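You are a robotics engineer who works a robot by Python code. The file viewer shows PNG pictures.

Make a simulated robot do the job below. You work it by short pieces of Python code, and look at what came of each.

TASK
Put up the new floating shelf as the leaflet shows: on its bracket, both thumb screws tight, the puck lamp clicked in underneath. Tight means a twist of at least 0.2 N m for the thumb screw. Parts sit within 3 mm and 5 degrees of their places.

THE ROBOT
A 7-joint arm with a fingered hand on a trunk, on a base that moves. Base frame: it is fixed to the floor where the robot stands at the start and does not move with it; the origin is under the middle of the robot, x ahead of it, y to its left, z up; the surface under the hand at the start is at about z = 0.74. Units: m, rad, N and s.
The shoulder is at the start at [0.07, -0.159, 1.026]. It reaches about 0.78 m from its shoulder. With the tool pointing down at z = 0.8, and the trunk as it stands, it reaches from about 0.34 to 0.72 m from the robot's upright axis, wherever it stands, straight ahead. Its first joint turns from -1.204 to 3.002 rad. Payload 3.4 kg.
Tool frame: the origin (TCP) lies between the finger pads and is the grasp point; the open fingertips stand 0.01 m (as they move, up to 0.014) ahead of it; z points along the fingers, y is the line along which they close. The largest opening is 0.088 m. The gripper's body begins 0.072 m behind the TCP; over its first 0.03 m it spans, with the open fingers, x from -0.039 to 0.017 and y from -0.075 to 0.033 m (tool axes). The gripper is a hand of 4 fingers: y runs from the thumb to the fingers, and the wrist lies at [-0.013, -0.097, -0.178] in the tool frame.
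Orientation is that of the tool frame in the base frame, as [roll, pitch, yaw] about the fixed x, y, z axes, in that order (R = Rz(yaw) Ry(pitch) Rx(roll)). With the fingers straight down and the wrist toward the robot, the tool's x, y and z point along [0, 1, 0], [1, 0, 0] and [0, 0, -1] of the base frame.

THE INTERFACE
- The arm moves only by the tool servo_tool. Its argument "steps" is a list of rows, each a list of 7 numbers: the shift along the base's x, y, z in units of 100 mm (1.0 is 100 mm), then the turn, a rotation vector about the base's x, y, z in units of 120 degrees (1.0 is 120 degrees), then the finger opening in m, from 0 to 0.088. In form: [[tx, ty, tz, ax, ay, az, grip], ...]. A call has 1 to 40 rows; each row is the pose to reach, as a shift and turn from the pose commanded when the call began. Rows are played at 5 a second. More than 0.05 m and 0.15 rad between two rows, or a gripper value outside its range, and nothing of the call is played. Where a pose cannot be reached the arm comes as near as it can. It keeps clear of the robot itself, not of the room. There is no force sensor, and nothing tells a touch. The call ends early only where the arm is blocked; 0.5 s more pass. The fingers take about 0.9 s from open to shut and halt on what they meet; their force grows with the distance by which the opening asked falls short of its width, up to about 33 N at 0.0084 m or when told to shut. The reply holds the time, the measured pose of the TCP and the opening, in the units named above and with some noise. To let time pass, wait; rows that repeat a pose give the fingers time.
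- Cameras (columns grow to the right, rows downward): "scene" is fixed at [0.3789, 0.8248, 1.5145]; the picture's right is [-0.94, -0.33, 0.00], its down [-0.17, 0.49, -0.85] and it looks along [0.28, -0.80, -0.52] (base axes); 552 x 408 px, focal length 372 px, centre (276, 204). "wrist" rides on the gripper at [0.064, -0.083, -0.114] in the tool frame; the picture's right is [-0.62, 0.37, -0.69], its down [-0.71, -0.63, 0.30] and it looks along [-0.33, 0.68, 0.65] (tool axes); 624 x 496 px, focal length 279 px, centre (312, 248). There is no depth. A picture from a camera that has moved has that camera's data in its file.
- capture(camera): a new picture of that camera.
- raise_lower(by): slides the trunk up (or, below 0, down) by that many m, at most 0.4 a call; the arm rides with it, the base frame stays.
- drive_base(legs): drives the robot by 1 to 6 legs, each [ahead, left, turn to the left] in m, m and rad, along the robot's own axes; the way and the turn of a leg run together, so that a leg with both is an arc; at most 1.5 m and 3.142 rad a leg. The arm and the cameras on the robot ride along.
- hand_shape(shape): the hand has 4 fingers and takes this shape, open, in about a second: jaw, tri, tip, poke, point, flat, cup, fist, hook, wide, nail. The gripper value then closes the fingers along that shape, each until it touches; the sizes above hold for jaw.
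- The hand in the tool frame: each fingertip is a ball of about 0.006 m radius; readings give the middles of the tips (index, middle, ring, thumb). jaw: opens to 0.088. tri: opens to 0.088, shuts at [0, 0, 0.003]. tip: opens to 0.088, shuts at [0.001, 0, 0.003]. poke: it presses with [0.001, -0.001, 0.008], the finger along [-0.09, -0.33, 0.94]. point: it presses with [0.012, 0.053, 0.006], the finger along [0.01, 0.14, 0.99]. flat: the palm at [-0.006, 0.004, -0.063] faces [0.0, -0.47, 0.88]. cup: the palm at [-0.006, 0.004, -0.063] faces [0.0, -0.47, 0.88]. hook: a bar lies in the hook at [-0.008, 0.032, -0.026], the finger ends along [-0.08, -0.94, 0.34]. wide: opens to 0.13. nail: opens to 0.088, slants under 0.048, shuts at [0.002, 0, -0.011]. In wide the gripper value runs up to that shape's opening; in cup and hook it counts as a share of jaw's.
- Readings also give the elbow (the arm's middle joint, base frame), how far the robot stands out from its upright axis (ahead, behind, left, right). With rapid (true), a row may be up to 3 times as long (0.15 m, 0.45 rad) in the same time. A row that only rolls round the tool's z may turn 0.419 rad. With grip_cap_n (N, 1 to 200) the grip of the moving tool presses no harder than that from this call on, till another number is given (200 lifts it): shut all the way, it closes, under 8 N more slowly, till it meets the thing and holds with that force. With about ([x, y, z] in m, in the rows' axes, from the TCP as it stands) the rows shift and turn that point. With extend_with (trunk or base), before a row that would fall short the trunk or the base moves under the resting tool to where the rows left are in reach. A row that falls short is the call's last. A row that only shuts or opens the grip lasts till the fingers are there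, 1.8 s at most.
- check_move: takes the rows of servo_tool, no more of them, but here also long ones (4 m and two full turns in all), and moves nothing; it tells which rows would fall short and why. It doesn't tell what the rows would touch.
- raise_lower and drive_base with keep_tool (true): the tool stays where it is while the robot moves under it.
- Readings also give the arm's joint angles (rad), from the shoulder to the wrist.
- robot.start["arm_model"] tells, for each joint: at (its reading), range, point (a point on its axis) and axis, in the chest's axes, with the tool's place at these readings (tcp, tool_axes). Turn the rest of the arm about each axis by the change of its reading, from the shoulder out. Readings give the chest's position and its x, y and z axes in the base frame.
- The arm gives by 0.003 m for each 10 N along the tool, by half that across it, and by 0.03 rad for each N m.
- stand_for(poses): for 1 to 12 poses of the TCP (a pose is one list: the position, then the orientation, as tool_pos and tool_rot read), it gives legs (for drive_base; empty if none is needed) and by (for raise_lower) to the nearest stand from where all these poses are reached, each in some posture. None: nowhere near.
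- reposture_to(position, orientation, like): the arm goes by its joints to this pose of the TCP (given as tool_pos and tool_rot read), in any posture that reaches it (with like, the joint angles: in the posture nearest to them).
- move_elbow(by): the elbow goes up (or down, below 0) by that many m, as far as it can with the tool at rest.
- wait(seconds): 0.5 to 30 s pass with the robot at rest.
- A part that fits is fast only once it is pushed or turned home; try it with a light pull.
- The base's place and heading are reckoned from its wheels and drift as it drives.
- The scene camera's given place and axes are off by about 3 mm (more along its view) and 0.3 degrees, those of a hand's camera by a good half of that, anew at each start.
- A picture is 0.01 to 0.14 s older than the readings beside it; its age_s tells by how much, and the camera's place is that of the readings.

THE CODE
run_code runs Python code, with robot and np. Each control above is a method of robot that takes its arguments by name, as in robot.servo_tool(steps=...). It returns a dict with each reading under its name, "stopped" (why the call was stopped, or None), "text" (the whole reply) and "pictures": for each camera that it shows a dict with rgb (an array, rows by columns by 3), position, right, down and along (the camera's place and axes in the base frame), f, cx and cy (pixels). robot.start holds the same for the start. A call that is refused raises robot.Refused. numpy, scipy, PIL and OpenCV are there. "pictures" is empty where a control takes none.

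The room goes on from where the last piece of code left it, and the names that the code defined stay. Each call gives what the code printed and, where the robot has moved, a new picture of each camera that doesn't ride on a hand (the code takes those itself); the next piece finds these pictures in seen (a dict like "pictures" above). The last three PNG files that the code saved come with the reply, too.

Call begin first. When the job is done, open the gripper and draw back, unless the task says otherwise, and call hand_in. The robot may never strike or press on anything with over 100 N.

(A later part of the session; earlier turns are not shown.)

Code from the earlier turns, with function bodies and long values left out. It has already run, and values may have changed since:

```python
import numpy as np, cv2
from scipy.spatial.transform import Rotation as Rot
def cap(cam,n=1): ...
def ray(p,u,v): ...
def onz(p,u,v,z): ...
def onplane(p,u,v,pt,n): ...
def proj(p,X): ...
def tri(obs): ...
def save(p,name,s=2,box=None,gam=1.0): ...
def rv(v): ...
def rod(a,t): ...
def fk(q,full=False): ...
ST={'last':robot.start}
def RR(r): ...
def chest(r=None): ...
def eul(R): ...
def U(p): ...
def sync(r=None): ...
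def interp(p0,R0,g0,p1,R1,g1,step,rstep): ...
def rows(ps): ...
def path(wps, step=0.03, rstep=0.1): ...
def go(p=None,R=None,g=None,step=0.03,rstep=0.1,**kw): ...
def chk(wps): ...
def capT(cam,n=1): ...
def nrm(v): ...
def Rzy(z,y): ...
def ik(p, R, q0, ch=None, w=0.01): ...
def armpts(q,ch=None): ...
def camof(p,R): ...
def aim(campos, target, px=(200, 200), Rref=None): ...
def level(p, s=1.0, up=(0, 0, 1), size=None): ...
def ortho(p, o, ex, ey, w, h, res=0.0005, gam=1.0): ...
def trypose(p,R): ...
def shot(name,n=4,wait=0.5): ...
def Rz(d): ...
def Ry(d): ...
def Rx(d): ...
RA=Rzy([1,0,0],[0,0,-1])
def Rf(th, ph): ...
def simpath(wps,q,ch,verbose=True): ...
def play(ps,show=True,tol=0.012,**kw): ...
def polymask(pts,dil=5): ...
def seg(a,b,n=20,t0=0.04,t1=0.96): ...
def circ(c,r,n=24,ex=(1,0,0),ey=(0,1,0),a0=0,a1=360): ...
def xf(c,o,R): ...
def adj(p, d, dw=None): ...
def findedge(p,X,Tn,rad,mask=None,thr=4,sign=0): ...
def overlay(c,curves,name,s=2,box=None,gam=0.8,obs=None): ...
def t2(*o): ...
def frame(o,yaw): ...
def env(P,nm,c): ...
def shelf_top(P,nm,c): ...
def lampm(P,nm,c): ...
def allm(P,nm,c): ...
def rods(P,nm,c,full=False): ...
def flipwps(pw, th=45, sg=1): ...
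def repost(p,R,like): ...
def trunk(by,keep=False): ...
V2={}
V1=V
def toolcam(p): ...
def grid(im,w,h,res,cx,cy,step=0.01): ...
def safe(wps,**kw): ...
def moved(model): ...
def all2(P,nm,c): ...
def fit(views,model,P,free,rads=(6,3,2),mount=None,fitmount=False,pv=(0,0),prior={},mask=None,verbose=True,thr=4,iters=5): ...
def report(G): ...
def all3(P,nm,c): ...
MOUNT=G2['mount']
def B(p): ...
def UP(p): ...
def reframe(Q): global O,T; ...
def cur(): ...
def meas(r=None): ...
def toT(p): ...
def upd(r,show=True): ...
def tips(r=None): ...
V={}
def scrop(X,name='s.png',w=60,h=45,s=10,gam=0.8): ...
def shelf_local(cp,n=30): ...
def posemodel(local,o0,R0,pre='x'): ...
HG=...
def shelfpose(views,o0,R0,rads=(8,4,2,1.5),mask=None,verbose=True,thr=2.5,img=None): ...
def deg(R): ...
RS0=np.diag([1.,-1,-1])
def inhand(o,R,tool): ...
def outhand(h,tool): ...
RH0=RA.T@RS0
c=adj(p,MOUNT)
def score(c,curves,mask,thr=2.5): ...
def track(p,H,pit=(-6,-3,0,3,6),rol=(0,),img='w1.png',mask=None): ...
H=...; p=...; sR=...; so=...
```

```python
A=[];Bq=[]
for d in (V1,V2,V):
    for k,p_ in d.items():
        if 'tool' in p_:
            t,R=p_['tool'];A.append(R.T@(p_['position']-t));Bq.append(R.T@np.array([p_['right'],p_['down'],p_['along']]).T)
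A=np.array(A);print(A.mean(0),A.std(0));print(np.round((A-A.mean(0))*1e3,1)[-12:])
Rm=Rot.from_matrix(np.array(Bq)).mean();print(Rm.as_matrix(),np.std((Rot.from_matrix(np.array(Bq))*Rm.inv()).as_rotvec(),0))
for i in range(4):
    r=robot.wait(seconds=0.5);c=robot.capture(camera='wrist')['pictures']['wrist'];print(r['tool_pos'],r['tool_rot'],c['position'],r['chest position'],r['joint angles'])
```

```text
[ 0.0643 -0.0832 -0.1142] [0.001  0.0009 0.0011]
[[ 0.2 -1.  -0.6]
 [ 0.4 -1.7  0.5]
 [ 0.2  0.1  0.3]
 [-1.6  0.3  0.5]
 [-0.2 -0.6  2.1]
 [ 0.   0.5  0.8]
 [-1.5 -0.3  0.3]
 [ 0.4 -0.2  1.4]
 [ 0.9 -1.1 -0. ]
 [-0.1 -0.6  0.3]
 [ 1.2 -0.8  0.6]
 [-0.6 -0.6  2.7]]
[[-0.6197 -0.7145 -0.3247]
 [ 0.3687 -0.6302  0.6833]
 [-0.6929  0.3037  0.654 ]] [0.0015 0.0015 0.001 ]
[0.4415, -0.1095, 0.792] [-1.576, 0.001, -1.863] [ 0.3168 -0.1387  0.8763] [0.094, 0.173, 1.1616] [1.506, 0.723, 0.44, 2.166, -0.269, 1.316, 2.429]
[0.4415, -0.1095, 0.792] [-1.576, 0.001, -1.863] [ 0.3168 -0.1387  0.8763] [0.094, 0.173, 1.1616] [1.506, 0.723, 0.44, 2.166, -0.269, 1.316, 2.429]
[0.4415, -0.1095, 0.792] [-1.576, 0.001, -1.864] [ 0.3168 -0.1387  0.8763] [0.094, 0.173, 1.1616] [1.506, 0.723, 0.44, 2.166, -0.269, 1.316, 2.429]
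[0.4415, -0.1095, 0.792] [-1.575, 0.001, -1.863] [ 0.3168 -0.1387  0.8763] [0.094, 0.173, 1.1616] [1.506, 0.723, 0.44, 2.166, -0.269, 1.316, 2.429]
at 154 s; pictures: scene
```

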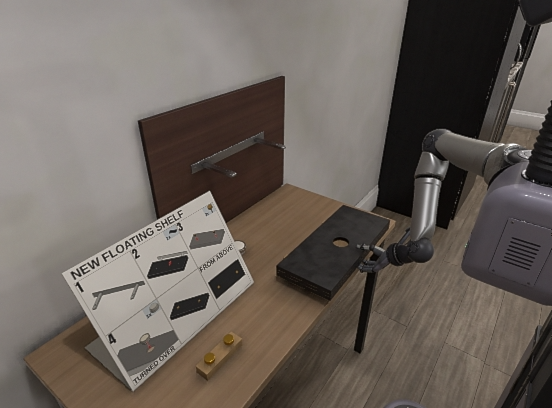

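```python
CP=A.mean(0);CR=Rm.as_matrix()
def camtool(p):
    # tool pose implied by the picture's camera pose
    M=np.array([p['right'],p['down'],p['along']]).T;R=Rot.from_matrix(M@CR.T).as_matrix();return p['position']-R@CP,R
def shot(name,n=4,wait=0.5):
    if wait: upd(robot.wait(seconds=wait),False)
    p=capT('wrist',n);p['tool']=camtool(p);p['read']=meas();p['g']=ST['last']['opening'];V[name]=p;return p
for k in ('g3','g4','g5'):
    V[k]['tool']=camtool(V[k])
h=inhand(np.array([0.5771,0.0299,0.7852]),Ry(0.57)@RS0,V['g3']['tool'])
for k in ('g3','g4','g5'): _,_,h=track(V[k],h,pit=(-5,0),img=None)
H=h
play(path([([0.448,0.028,0.792],RA),([0.448,0.028,0.7885],RA)],step=0.003))
play(path([(None,None,0.046)]))
p=shot('g6');upd(ST['last']);print(ST['last']['fingertips']);so,sR,H=track(p,H,pit=(-2,0,2))
```

```text
n 118 med 0.158 in<.7 0.89 xu=0.0(0.1) xv=0.0(0.1) xz=-0.0(0.1) xa=-0.0(0.4) xb=-0.1(0.5) xc=-0.1(0.5)
g FP:39/0.0 FT:23/-0.0 BP:25/0.0 RP:9/0.1 kN:8/0.2 kF:14/-0.1
shelf [0.5771 0.0299 0.7852] tilt [-0.05  0.56 -0.15] | in hand [-2.9  0.7 65.6] [ 3.56  0.17 -0.03]
n 121 med 0.167 in<.7 0.88 xu=0.0(0.1) xv=-0.0(0.1) xz=-0.0(0.1) xa=0.0(0.4) xb=-0.0(0.4) xc=0.1(0.5)
g FP:40/0.0 FT:25/0.1 BP:26/-0.0 RP:11/0.2 kN:8/0.0 kF:11/-0.3
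shelf [0.5795 0.0283 0.7878] tilt [0.02 2.3  0.17] | in hand [-3.2  6.4 67. ] [-1.49 -0.21 -0.11]
n 123 med 0.169 in<.7 0.96 xu=0.0(0.1) xv=0.0(0.2) xz=-0.0(0.1) xa=-0.0(0.4) xb=-0.0(0.4) xc=0.0(0.5)
g FP:41/-0.1 FT:25/0.0 BP:26/-0.1 RP:11/0.2 kN:9/-0.2 kF:11/-0.1
shelf [0.5279 0.0303 0.7857] tilt [0.12 1.09 0.29] | in hand [-3.8  6.4 68.8] [-0.74 -0.32  0.03]
t 154.8 stop None pos [0.4508 0.0262 0.7888] err [ 2.8 -1.8  0.3] rerr [-0.1  0.1 -0.1] open 0.0293 q [ 1.48  0.72  0.44  2.16 -0.29  1.34  2.44]
t 156.0 stop None pos [0.4503 0.028  0.7887] err [ 2.3 -0.   0.2] rerr [ 0.2  0.  -0. ] open 0.0473 q [ 1.48  0.72  0.44  2.16 -0.29  1.34  2.44]
t 156.5 stop None pos [0.4502 0.0278 0.7886] err [ 2.2 -0.2  0.1] rerr [ 0.2  0.1 -0.1] open 0.047 q [ 1.48  0.72  0.44  2.16 -0.29  1.34  2.44]
[[0.0049, 0.0286, 0.0043], [-0.0089, 0.0294, 0.0029], [-0.023, 0.0286, -0.0003], [-0.0004, -0.0306, 0.0021]]
n 122 med 0.182 in<.7 0.97 xu=0.0(0.1) xv=-0.0(0.2) xz=-0.0(0.1) xa=0.0(0.4) xb=-0.0(0.4) xc=0.0(0.5)
g FP:40/-0.0 FT:24/0.0 BP:26/-0.1 RP:11/0.1 kN:9/-0.2 kF:12/0.0
shelf [0.5202 0.0306 0.7846] tilt [ 0.12 -0.19  0.81] | in hand [-3.3  4.9 69.1] [ 0.26 -0.95 -0.12]
at 156 s; pictures: scene, w1.png
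```

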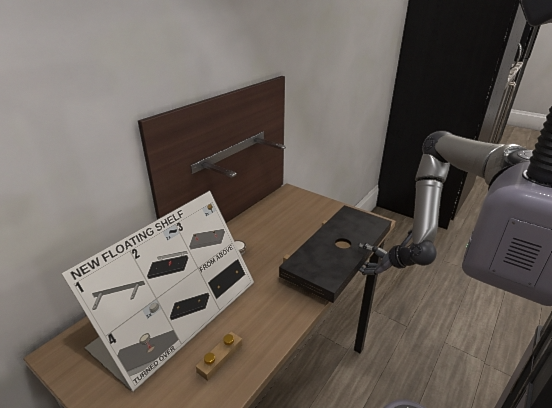

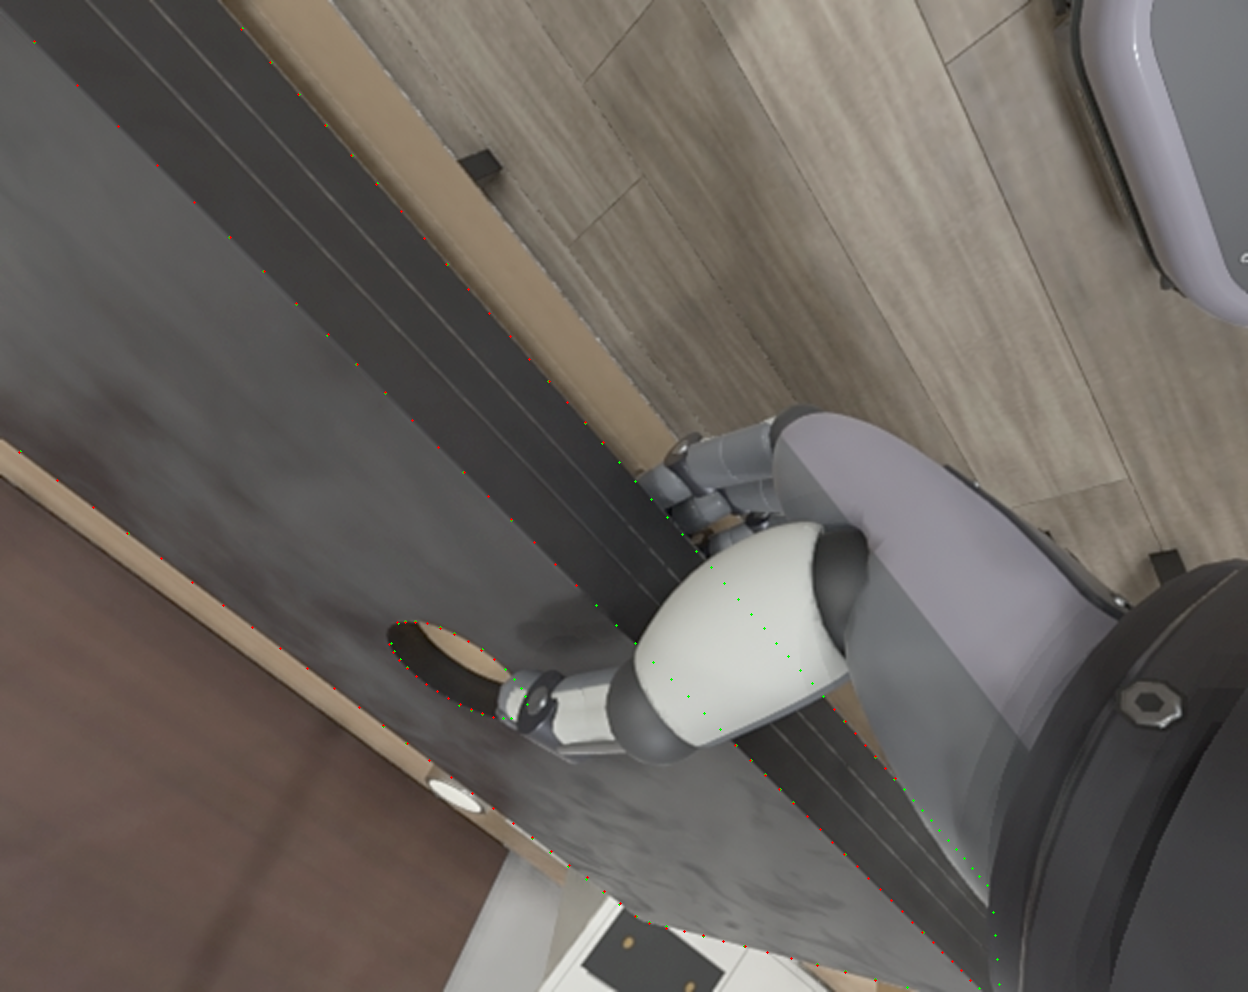

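```python
def track_w(p,o,R,**kw): return track(p,inhand(o,R,p['tool']),**kw)
play(path([([0.448,0.028,0.7885],RA,0.05)]))
for u in (0.458,0.465,0.471):
    play(path([([u,0.028,0.7885],RA)],step=0.004))
    p=shot('g7');print(ST['last']['fingertips']);so,sR,H=track_w(p,so,sR,pit=(0,))
S=scrop([0.46,0.03,0.78])
```

```text
t 156.9 stop None pos [0.4502 0.0279 0.7886] err [ 2.2 -0.1  0.1] rerr [0.2 0.  0. ] open 0.049 q [ 1.48  0.72  0.44  2.16 -0.29  1.34  2.44]
t 158.0 stop None pos [0.4587 0.0261 0.7886] err [ 0.7 -1.9  0.1] rerr [ 0.3  0.1 -0. ] open 0.0494 q [ 1.5   0.72  0.44  2.14 -0.28  1.3   2.44]
[[0.0055, 0.031, 0.0034], [-0.0098, 0.0305, 0.0041], [-0.0222, 0.031, -0.0008], [-0.0002, -0.0319, 0.0016]]
n 105 med 0.175 in<.7 0.96 xu=0.0(0.1) xv=-0.0(0.1) xz=-0.0(0.1) xa=-0.0(0.4) xb=0.0(0.5) xc=-0.1(0.6)
g FP:37/-0.0 FT:16/0.1 BP:26/-0.1 RP:9/0.1 kN:8/-0.1 kF:9/-0.1
shelf [0.5199 0.0289 0.7847] tilt [ 0.   -0.18  0.79] | in hand [-4.3  5.6 59.9] [ 0.3  -0.87 -0.19]
t 159.5 stop None pos [0.463  0.0264 0.7897] err [-2.  -1.6  1.2] rerr [0.3 0.6 0.1] open 0.049 q [ 1.51  0.72  0.45  2.14 -0.26  1.27  2.43]
[[0.0055, 0.031, 0.0034], [-0.0101, 0.0303, 0.0024], [-0.0222, 0.031, -0.0008], [-0.0002, -0.0319, 0.0016]]
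n 98 med 0.173 in<.7 0.98 xu=-0.0(0.1) xv=-0.0(0.1) xz=0.0(0.1) xa=0.0(0.3) xb=0.0(0.5) xc=0.0(0.5)
g FP:30/0.0 FT:15/0.1 BP:26/-0.1 RP:11/0.1 kN:7/0.0 kF:9/-0.2
shelf [0.5197 0.0295 0.783 ] tilt [ 0.07 -0.11  0.77] | in hand [-2.9  5.6 54.8] [ 0.75 -0.73 -0.34]
t 160.7 stop None pos [0.4662 0.0274 0.7897] err [-4.8 -0.6  1.2] rerr [0.5 1.  0. ] open 0.0491 q [ 1.52  0.72  0.45  2.13 -0.25  1.25  2.43]
[[0.0055, 0.031, 0.0034], [-0.0101, 0.0303, 0.0024], [-0.0222, 0.031, -0.0008], [-0.0002, -0.0319, 0.0016]]
n 95 med 0.157 in<.7 0.99 xu=0.0(0.1) xv=-0.0(0.1) xz=-0.0(0.1) xa=-0.0(0.4) xb=-0.0(0.5) xc=-0.0(0.5)
g FP:29/0.0 FT:15/0.1 BP:26/-0.1 RP:10/0.1 kN:6/0.0 kF:9/-0.1
shelf [0.5198 0.0298 0.7843] tilt [-0.   -0.02  0.7 ] | in hand [-2.6  5.9 51.6] [ 1.22 -0.65 -0.43]
at 161 s; pictures: scene, w1.png, s.png
```

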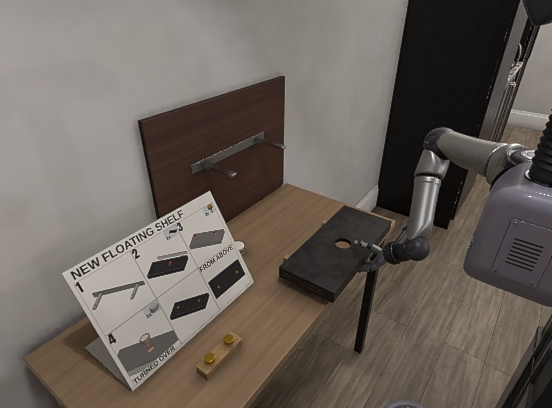

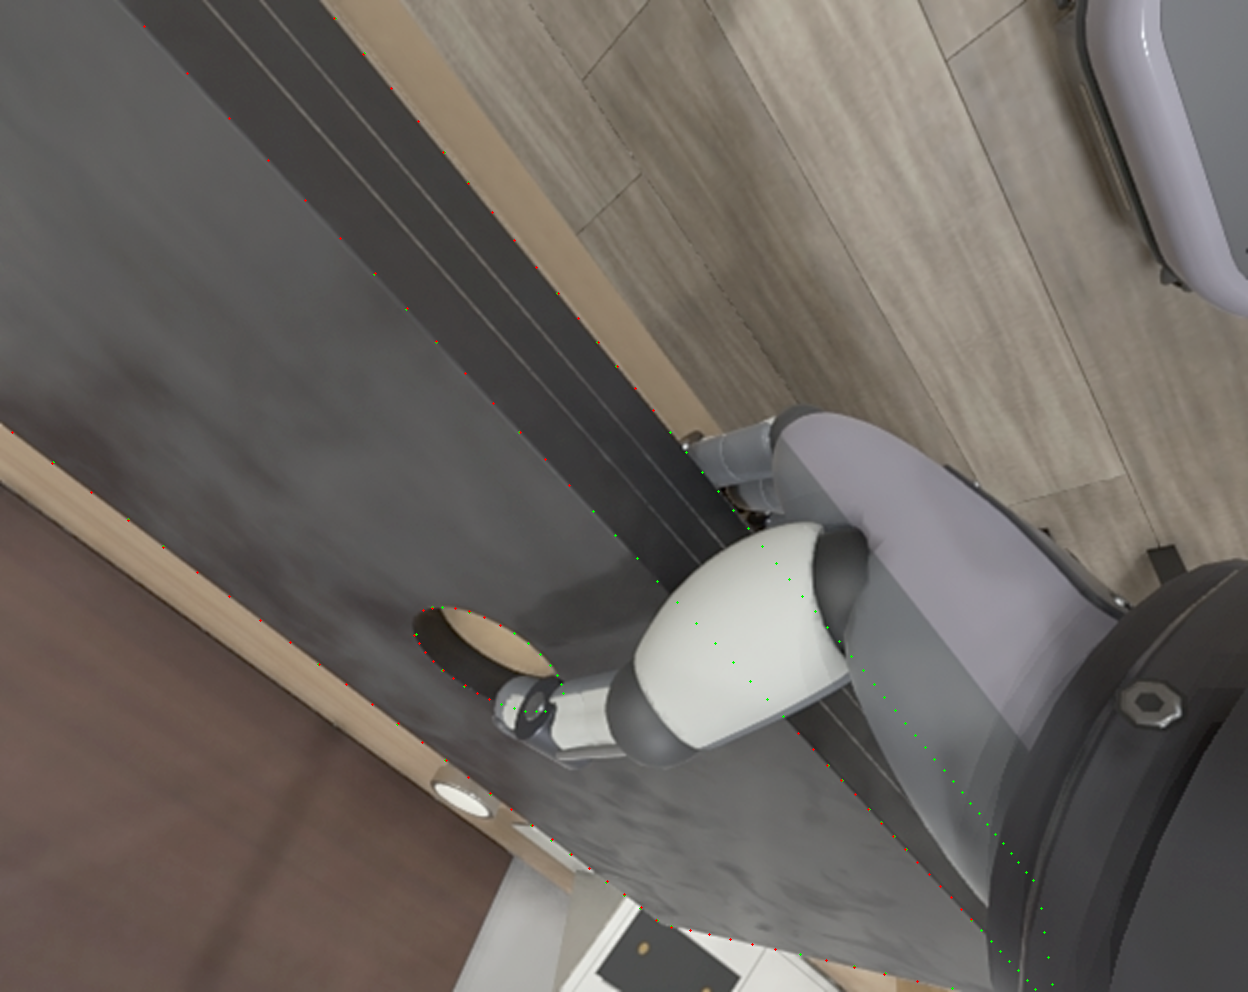

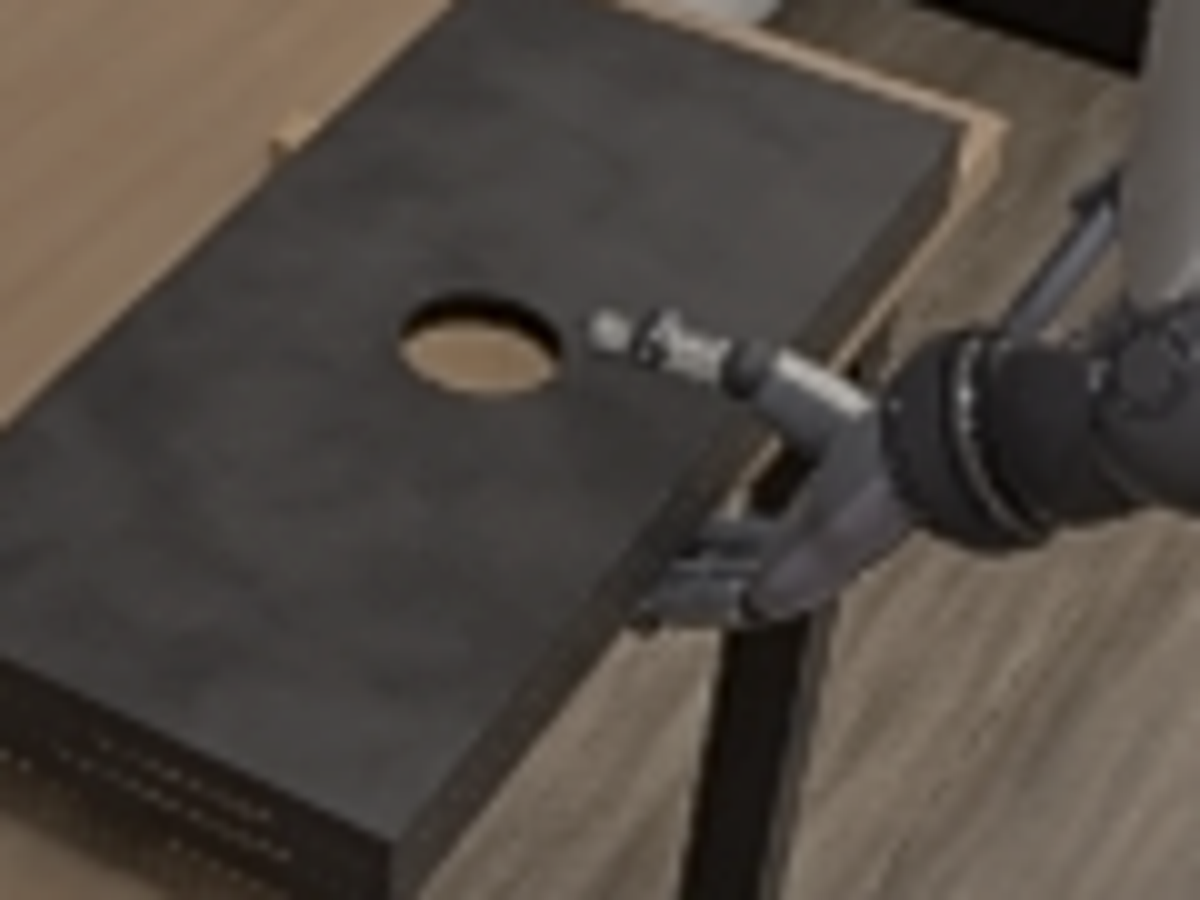

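```python
for u,z in ((0.472,0.7908),(0.476,0.7915)):
    play(path([([u,0.028,z],RA)],step=0.002))
    p=shot('g7');print(ST['last']['fingertips']);so,sR,H=track_w(p,so,sR,pit=(0,))
```

```text
t 162.2 stop None pos [0.468  0.0273 0.792 ] err [-4.  -0.7  1.2] rerr [0.4 1.  0.3] open 0.0502 q [ 1.53  0.73  0.45  2.13 -0.24  1.25  2.42]
[[0.0045, 0.0323, 0.0028], [-0.0092, 0.0323, 0.0028], [-0.0235, 0.0319, 0.0008], [-0.0002, -0.0319, 0.0016]]
n 94 med 0.131 in<.7 0.98 xu=0.0(0.1) xv=0.0(0.1) xz=-0.0(0.1) xa=-0.0(0.3) xb=-0.0(0.5) xc=-0.0(0.5)
g FP:28/0.0 FT:15/0.1 BP:26/-0.1 RP:10/0.1 kN:7/0.1 kF:8/0.0
shelf [0.5183 0.0294 0.7834] tilt [ 0.13 -0.04  0.7 ] | in hand [-3.   7.3 49.6] [ 1.07 -0.7  -0.41]
t 164.0 stop None pos [0.4713 0.0266 0.7915] err [-4.7 -1.4  0. ] rerr [0.6 1.3 0.1] open 0.0496 q [ 1.53  0.73  0.45  2.13 -0.24  1.23  2.42]
[[0.0049, 0.031, 0.0033], [-0.0087, 0.0307, 0.0035], [-0.0233, 0.0316, 0.0006], [-0.0002, -0.0319, 0.0016]]
n 91 med 0.157 in<.7 0.96 xu=0.0(0.1) xv=-0.0(0.1) xz=-0.0(0.1) xa=-0.1(0.4) xb=-0.0(0.5) xc=-0.1(0.5)
g FP:25/0.0 FT:14/0.1 BP:26/-0.1 RP:11/0.1 kN:7/0.1 kF:8/-0.1
shelf [0.5192 0.0303 0.7843] tilt [-0.01 -0.13  0.77] | in hand [-3.   6.9 47.3] [ 1.36 -0.73 -0.62]
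at 165 s; pictures: scene, w1.png
```

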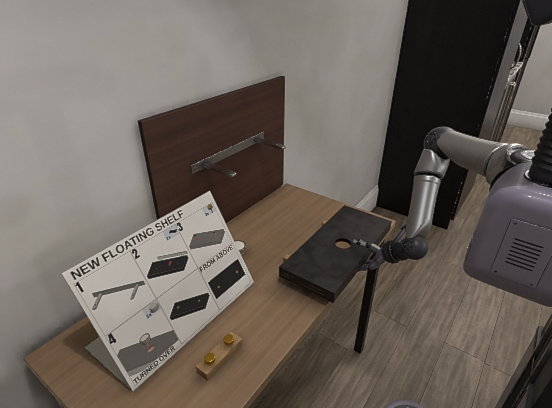

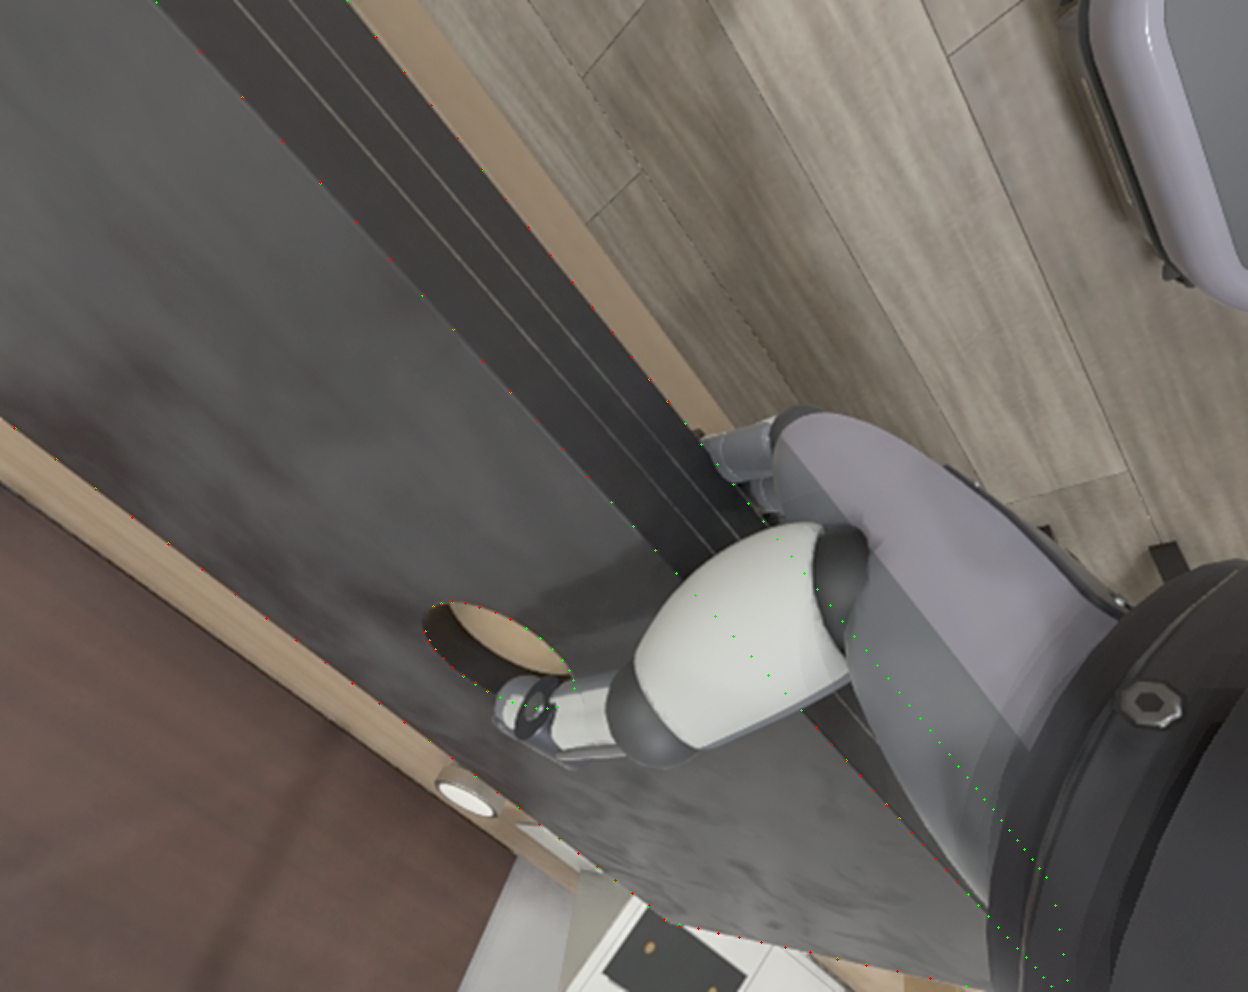

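```python
play(path([([0.475,0.028,0.794],RA,0.054)],step=0.002))
p=shot('g7');print(ST['last']['fingertips']);so,sR,H=track_w(p,so,sR,pit=(0,))
play(path([([0.474,0.028,0.793],None,0.04)]));play(path([(None,None,0.0)]))
p=shot('g8');upd(ST['last']);print(ST['last']['fingertips']);so,sR,H=track_w(p,so,sR,pit=(-3,0,3))
```

```text
t 165.3 stop None pos [0.4727 0.0258 0.7933] err [-2.3 -2.2 -0.7] rerr [0.6 0.9 0.1] open 0.0545 q [ 1.54  0.73  0.45  2.13 -0.24  1.24  2.42]
[[0.0037, 0.0337, 0.0042], [-0.0091, 0.0329, 0.0027], [-0.0228, 0.0336, -0.001], [-0.0002, -0.0336, 0.0021]]
n 92 med 0.166 in<.7 0.98 xu=-0.0(0.1) xv=-0.0(0.1) xz=0.0(0.1) xa=-0.0(0.4) xb=0.2(0.5) xc=0.1(0.5)
g FP:26/0.1 FT:14/0.1 BP:26/-0.0 RP:11/0.1 kN:7/0.1 kF:8/-0.0
shelf [0.5203 0.0296 0.7841] tilt [0.1  0.19 0.84] | in hand [-3.3  8.6 47.7] [ 0.64 -0.85 -0.62]
t 166.7 stop None pos [0.4727 0.0265 0.7913] err [-1.3 -1.5 -1.7] rerr [0.5 0.8 0.1] open 0.0388 q [ 1.53  0.73  0.45  2.13 -0.25  1.25  2.43]
t 167.5 stop None pos [0.4726 0.0266 0.7909] err [-1.4 -1.4 -2.1] rerr [ 0.3  0.9 -0.1] open 0.0321 q [ 1.52  0.72  0.45  2.13 -0.24  1.25  2.42]
t 168.0 stop None pos [0.4726 0.0267 0.7909] err [-1.4 -1.3 -2.1] rerr [ 0.3  0.8 -0. ] open 0.0321 q [ 1.52  0.72  0.45  2.13 -0.24  1.25  2.42]
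[[0.0052, 0.0285, 0.0029], [-0.0083, 0.0291, 0.0042], [-0.0232, 0.0289, 0.0002], [0.0008, -0.0157, 0.0021]]
n 89 med 0.148 in<.7 0.99 xu=0.0(0.1) xv=0.0(0.1) xz=-0.0(0.1) xa=0.0(0.4) xb=-0.0(0.5) xc=-0.0(0.5)
g FP:27/-0.0 FT:14/0.1 BP:26/-0.1 RP:9/0.1 kN:5/0.1 kF:8/0.0
shelf [0.52   0.0293 0.7836] tilt [-0.03 -0.02  0.89] | in hand [-3.3  6.5 47.8] [ 0.89 -0.86 -0.3 ]
at 168 s; pictures: scene, w1.png
```

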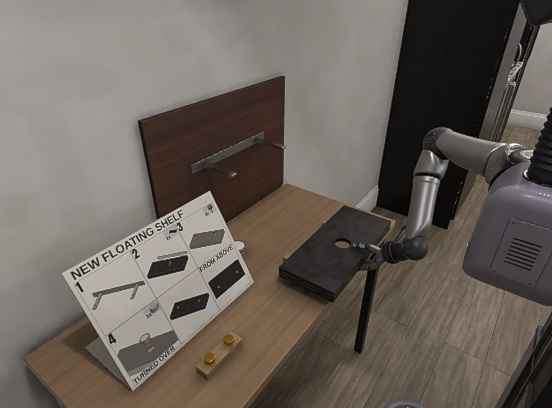

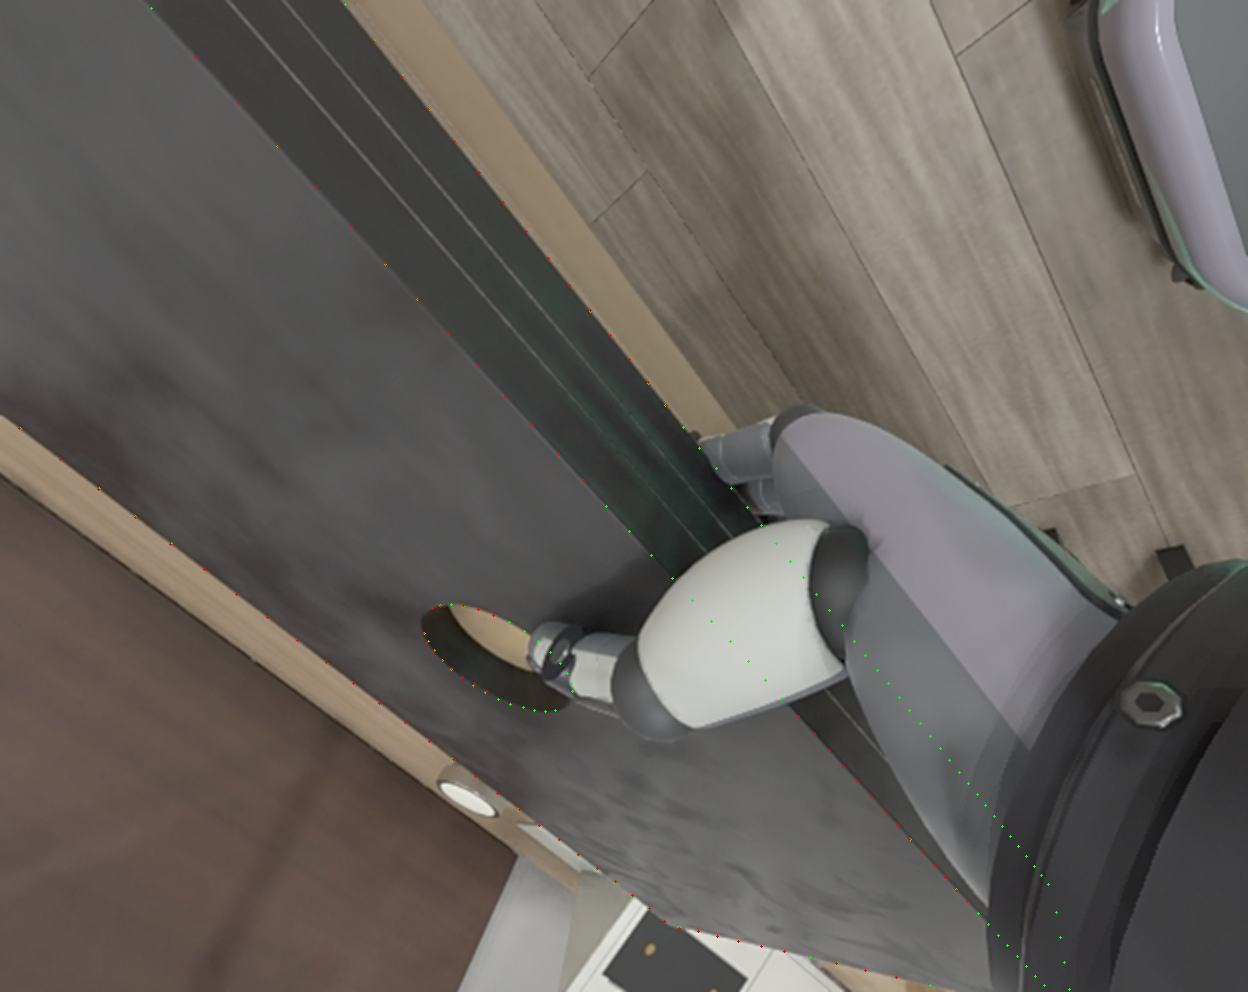

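```python
play(path([([0.474,0.028,0.805],RA),([0.49,0.028,0.815],RA)],step=0.005))
ps=[]
for i in range(3):
    ps.append(shot('h%d'%i,n=2,wait=0.5 if i==0 else 1.5));upd(ST['last'])
print(ST['last']['fingertips'])
so,sR,H=track(ps[0],H,pit=(-12,-8,-4,0))
for p in ps[1:]: so,sR,H=track(p,H,pit=(-2,0))
```

```text
t 170.6 stop None pos [0.4917 0.0259 0.8151] err [ 1.7 -2.1  0.1] rerr [ 0.1  0.5 -0. ] open 0.0317 q [ 1.62  0.75  0.46  2.16 -0.19  1.21  2.38]
t 171.1 stop None pos [0.4918 0.026  0.8152] err [ 1.8 -2.   0.2] rerr [ 0.1  0.4 -0.1] open 0.0317 q [ 1.62  0.75  0.46  2.16 -0.19  1.21  2.38]
t 172.6 stop None pos [0.4917 0.026  0.8151] err [ 1.7 -2.   0.1] rerr [0.1 0.5 0. ] open 0.0317 q [ 1.62  0.75  0.46  2.16 -0.19  1.21  2.38]
t 174.1 stop None pos [0.4917 0.0261 0.8151] err [ 1.7 -1.9  0.1] rerr [ 0.2  0.5 -0. ] open 0.0317 q [ 1.62  0.75  0.46  2.16 -0.19  1.21  2.38]
[[0.005, 0.029, 0.0028], [-0.0091, 0.0294, 0.0029], [-0.0232, 0.0289, 0.0002], [-0.0003, -0.0159, 0.0015]]
n 42 med 0.156 in<.7 0.79 xu=-0.2(0.3) xv=-0.1(0.3) xz=0.2(0.2) xa=0.8(0.7) xb=1.4(1.1) xc=1.6(1.3)
g FP:9/-0.0 FT:4/0.2 BP:21/-0.0 RP:2/-0.0 kN:3/-0.0 kF:3/0.3
shelf [0.538  0.0284 0.8092] tilt [-0.    0.75  0.24] | in hand [-1.3  3.7 44.9] [-0.28 -0.18 -0.13]
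n 41 med 0.186 in<.7 0.73 xu=0.0(0.3) xv=0.1(0.7) xz=-0.0(0.2) xa=0.3(0.7) xb=-0.4(1.1) xc=0.4(1.3)
g FP:10/-0.2 FT:4/0.2 BP:21/0.0 RP:2/-0.7 kN:1/-0.2 kF:3/0.2
shelf [0.5368 0.0244 0.8101] tilt [-0.13  1.2  -0.26] | in hand [ 2.7  2.6 43.7] [-0.73  0.32 -0.24]
n 79 med 0.118 in<.7 0.96 xu=0.3(0.2) xv=2.9(1.0) xz=-0.2(0.1) xa=-0.5(0.8) xb=-0.4(0.7) xc=-0.4(0.8)
g FP:35/0.0 FT:16/0.0 BP:24/0.0 RP:4/-0.0
shelf [0.556  0.0604 0.7965] tilt [-1.37 -4.45 -4.09] | in hand [-33.3  16.1  63.1] [ 4.97  4.14 -1.5 ]
at 174 s; pictures: scene, w1.png
```

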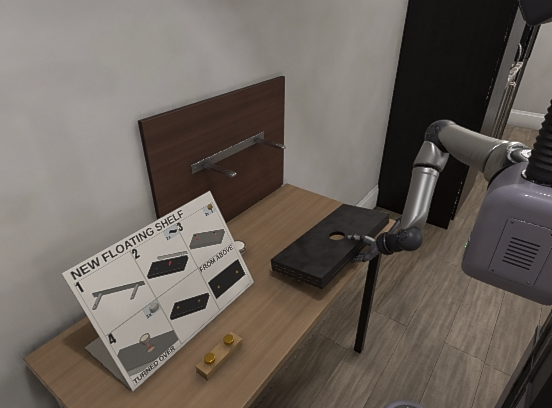

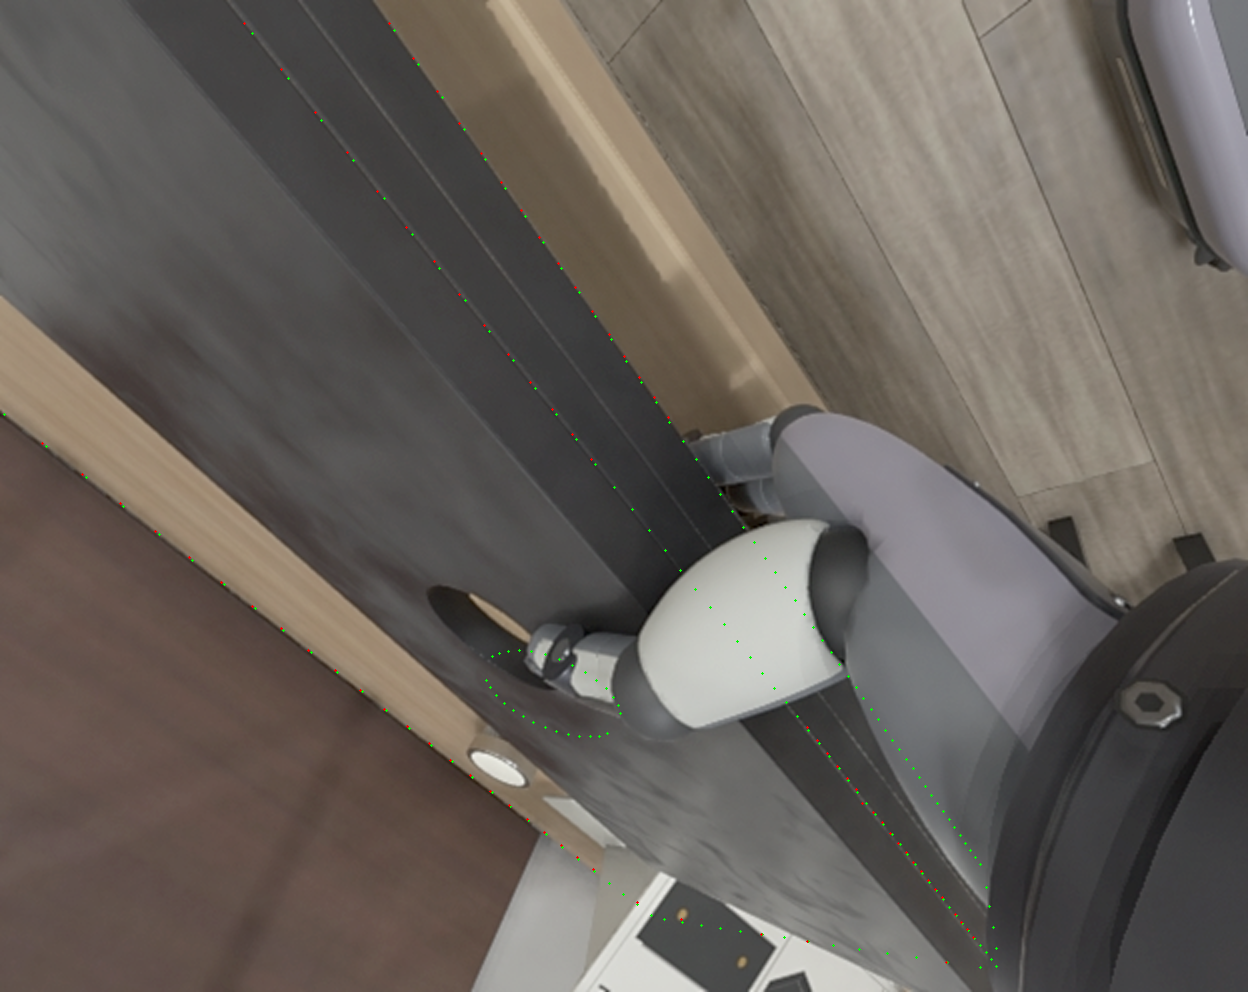

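```python
from scipy.ndimage import gaussian_filter
from scipy.optimize import minimize
def gradim(p,sig):
    I=np.log(p['rgb'].astype(np.float32)+20);gx=np.stack([gaussian_filter(I[...,c],sig,order=(0,1)) for c in range(3)],-1);gy=np.stack([gaussian_filter(I[...,c],sig,order=(1,0)) for c in range(3)],-1)
    return gx*sig,gy*sig
def wide(p,H,mask=None,span=(16,10,6,6,3,3),N=3000,seed=0):
    mask=HG if mask is None else mask;c=toolcam(p);rng=np.random.default_rng(seed)
    M=shelf_local((c['position']-H[0])@H[1]);X=np.vstack([v[0] for v in M.values()]);Tn=np.vstack([v[1] for v in M.values()])
    wt=np.concatenate([np.full(len(v[0]),{'kN':2.,'kF':2.,'BP':1.5,'RP':1.5}.get(k,1.)) for k,v in M.items()])
    X=X@H[1].T+H[0];Tn=Tn@H[1].T
    def sc(xs,g):
        D=Rot.from_rotvec(np.radians(xs[:,:3])).as_matrix();Y=np.einsum('nij,kj->nki',D,X)+xs[:,None,[4,5,3]]*1e-3;Tt=np.einsum('nij,kj->nki',D,Tn)
        uv=proj(c,Y);t=proj(c,Y+Tt*1e-4)-uv;t/=np.linalg.norm(t,axis=-1,keepdims=True)
        u=np.clip(uv[...,0],0,623).astype(int);v=np.clip(uv[...,1],0,495).astype(int)
        ok=(uv[...,0]>2)&(uv[...,0]<621)&(uv[...,1]>2)&(uv[...,1]<493)&~mask[v,u]&((Y-c['position'])@c['along']>0.02)
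        gx,gy=g[0][v,u],g[1][v,u]
        gn=np.linalg.norm(-gx*t[...,1:2]+gy*t[...,0:1],axis=-1);gt=np.linalg.norm(gx*t[...,0:1]+gy*t[...,1:2],axis=-1)
        return (np.clip(gn-gt,0,0.12)*ok*wt).sum(1)
    sp=np.array(span,float);xs=rng.uniform(-1,1,(N*4,6))*sp
    for it,sig in enumerate((6,6,4,4,3,2,2,1.5,1.5)):
        g=gradim(p,sig);s=sc(xs,g);top=xs[np.argsort(-s)[:40]]
        xs=np.vstack([top,top[rng.integers(0,40,N)]+rng.normal(size=(N,6))*sp*0.25*0.72**it])
    x=top[0];D=rv(np.radians(x[:3]));return (D@H[0]+x[[4,5,3]]*1e-3,D@H[1])
def trk(p,H,img='w1.png',search=True,mask=None,**kw):
    mask=HG if mask is None else mask
    h=wide(p,H,mask,**kw) if search else H
    o,R=shelfpose({'g':p},*outhand(h,p['tool']),rads=(4,2.5,1.5),mask=mask,img=img)
    h=inhand(o,R,p['tool']);at0=h[0]-h[1][:,0]*h[0][2]/h[1][2,0]
    print('shelf',o,'tilt',deg(R@(RS0.T if R[2,2]<0 else np.eye(3))),'| in hand',np.round(h[0]*1e3,1),deg(h[1]@RH0.T),'| TCP in shelf',np.round(-h[0]@h[1]*1e3+[90,0,0],1))
    return o,R,h
H8=inhand(np.array([0.52,0.0293,0.7836]),Rz(.89)@RS0,V['g8']['tool'])
H=H8
for p in ps: so,sR,H=trk(p,H)
```

```text
n 98 med 0.164 in<.7 0.92 xu=-4.1(0.1) xv=0.8(0.2) xz=2.6(0.1) xa=-0.3(0.4) xb=10.4(0.5) xc=10.3(0.6)
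g FP:32/0.0 FT:13/0.1 BP:27/-0.0 RP:10/0.2 kN:7/0.1 kF:9/-0.3
shelf [0.5419 0.027  0.7987] tilt [ 1.45  9.07 -3.01] | in hand [ 0.2 14.2 48.8] [-8.61  3.08  1.34] | TCP in shelf [39.7  2.2 -6.7]
n 96 med 0.166 in<.7 0.91 xu=-3.8(0.1) xv=-0.8(0.2) xz=2.3(0.1) xa=-0.9(0.4) xb=9.5(0.5) xc=7.3(0.7)
g FP:30/0.0 FT:13/0.1 BP:27/-0.1 RP:10/0.1 kN:7/-0.0 kF:9/-0.3
shelf [0.5419 0.0271 0.7984] tilt [ 1.39  9.03 -3.04] | in hand [-0.1 14.3 49. ] [-8.56  3.1   1.3 ] | TCP in shelf [39.5  2.5 -6.9]
n 99 med 0.122 in<.7 0.94 xu=-2.9(0.1) xv=-0.1(0.2) xz=2.0(0.1) xa=-0.6(0.4) xb=3.1(0.4) xc=9.2(0.6)
g FP:34/0.1 FT:13/0.1 BP:27/-0.0 RP:11/0.1 kN:7/0.0 kF:7/-0.0
shelf [0.5417 0.0275 0.7979] tilt [ 0.6   9.79 -2.95] | in hand [-0.4 14.7 48.8] [-9.26  3.01  0.47] | TCP in shelf [39.6  2.9 -6.7]
at 174 s; pictures: w1.png
```

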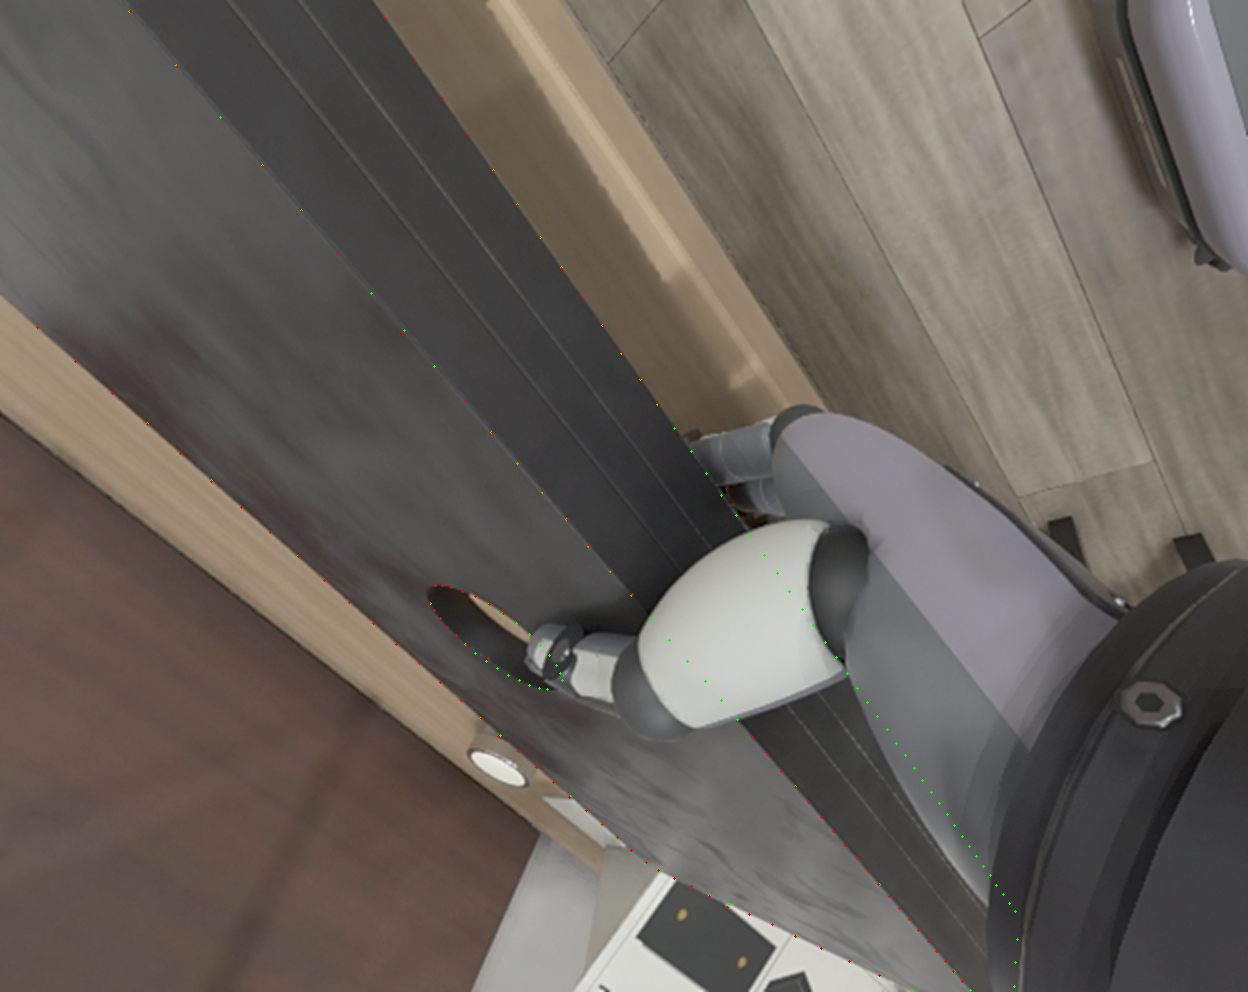

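```python
play(path([([0.495,0.028,0.825],Ry(-5)@RA)],step=0.005,rstep=0.03))
ps=[]
for i in range(3):
    ps.append(shot('h%d'%i,n=2,wait=0 if i==0 else 1.0));upd(ST['last'])
print(ST['last']['fingertips'])
def lowest(o,R):
    c=np.array([[a*.09,b*.21,d*.019] for a in(-1,1) for b in(-1,1) for d in(-1,1)])@R.T+o;return c[np.argsort(c[:,2])[:2]]
for p in ps: so,sR,H=trk(p,H);print(lowest(so,sR))
```

```text
t 175.3 stop None pos [0.497  0.0276 0.8255] err [ 2.  -0.4  0.5] rerr [0.1 0.3 0. ] open 0.0321 q [ 1.59  0.75  0.47  2.15 -0.27  1.29  2.4 ]
t 175.3 stop None pos [0.497  0.0276 0.8255] err [ 2.  -0.4  0.5] rerr [0.1 0.3 0. ] open 0.0321 q [ 1.59  0.75  0.47  2.15 -0.27  1.29  2.4 ]
t 176.3 stop None pos [0.4968 0.0273 0.8256] err [ 1.8 -0.7  0.6] rerr [0.1 0.2 0. ] open 0.0321 q [ 1.59  0.75  0.47  2.15 -0.27  1.29  2.4 ]
t 177.3 stop None pos [0.4969 0.0274 0.8257] err [ 1.9 -0.6  0.7] rerr [0.1 0.2 0. ] open 0.0321 q [ 1.59  0.75  0.47  2.15 -0.27  1.29  2.4 ]
[[0.005, 0.029, 0.0028], [-0.0099, 0.0291, 0.0029], [-0.0232, 0.0289, 0.0002], [-0.0003, -0.0159, 0.0015]]
n 94 med 0.296 in<.7 0.74 xu=-3.4(0.2) xv=-1.9(0.4) xz=1.6(0.1) xa=-2.0(0.6) xb=9.4(0.6) xc=-4.2(0.9)
g FP:40/0.0 FT:11/-0.0 FR:1/0.2 BP:26/-0.1 RP:4/0.7 kN:5/0.6 kF:7/0.3
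shelf [0.5491 0.0189 0.8146] tilt [-1.53  4.65 -7.91] | in hand [ 7.1 15.4 51.6] [-9.36  7.84 -1.98] | TCP in shelf [36.1  0.5 -6.9]
[[ 0.665   0.214   0.7818]
 [ 0.6078 -0.2019  0.7953]]
n 103 med 0.267 in<.7 0.69 xu=-3.3(0.2) xv=-1.6(0.3) xz=1.5(0.1) xa=-2.3(0.5) xb=10.4(0.6) xc=-4.2(0.9)
g FP:41/0.0 FT:12/-0.1 FR:2/-0.7 BP:25/-0.0 RP:10/-0.5 kN:7/0.1 kF:6/0.4
shelf [0.5495 0.019  0.8139] tilt [-1.76  4.94 -8.14] | in hand [ 6.9 16.3 52. ] [-9.69  8.06 -2.22] | TCP in shelf [35.6  1.1 -7.4]
[[0.666  0.2135 0.7797]
 [0.4885 0.2392 0.7948]]
n 98 med 0.325 in<.7 0.78 xu=-3.0(0.2) xv=-1.2(0.4) xz=1.6(0.1) xa=-1.4(0.6) xb=7.4(0.6) xc=0.4(0.9)
g FP:40/0.0 FT:12/-0.1 FR:1/0.1 BP:26/-0.1 RP:6/0.4 kN:6/-0.0 kF:7/0.0
shelf [0.5502 0.0197 0.8138] tilt [-1.5   4.85 -7.77] | in hand [ 6.2 16.5 52.6] [-9.6   7.7  -1.95] | TCP in shelf [35.   1.5 -7.5]
[[ 0.6655  0.2151  0.7807]
 [ 0.6093 -0.201   0.7941]]
at 177 s; pictures: scene, w1.png
```

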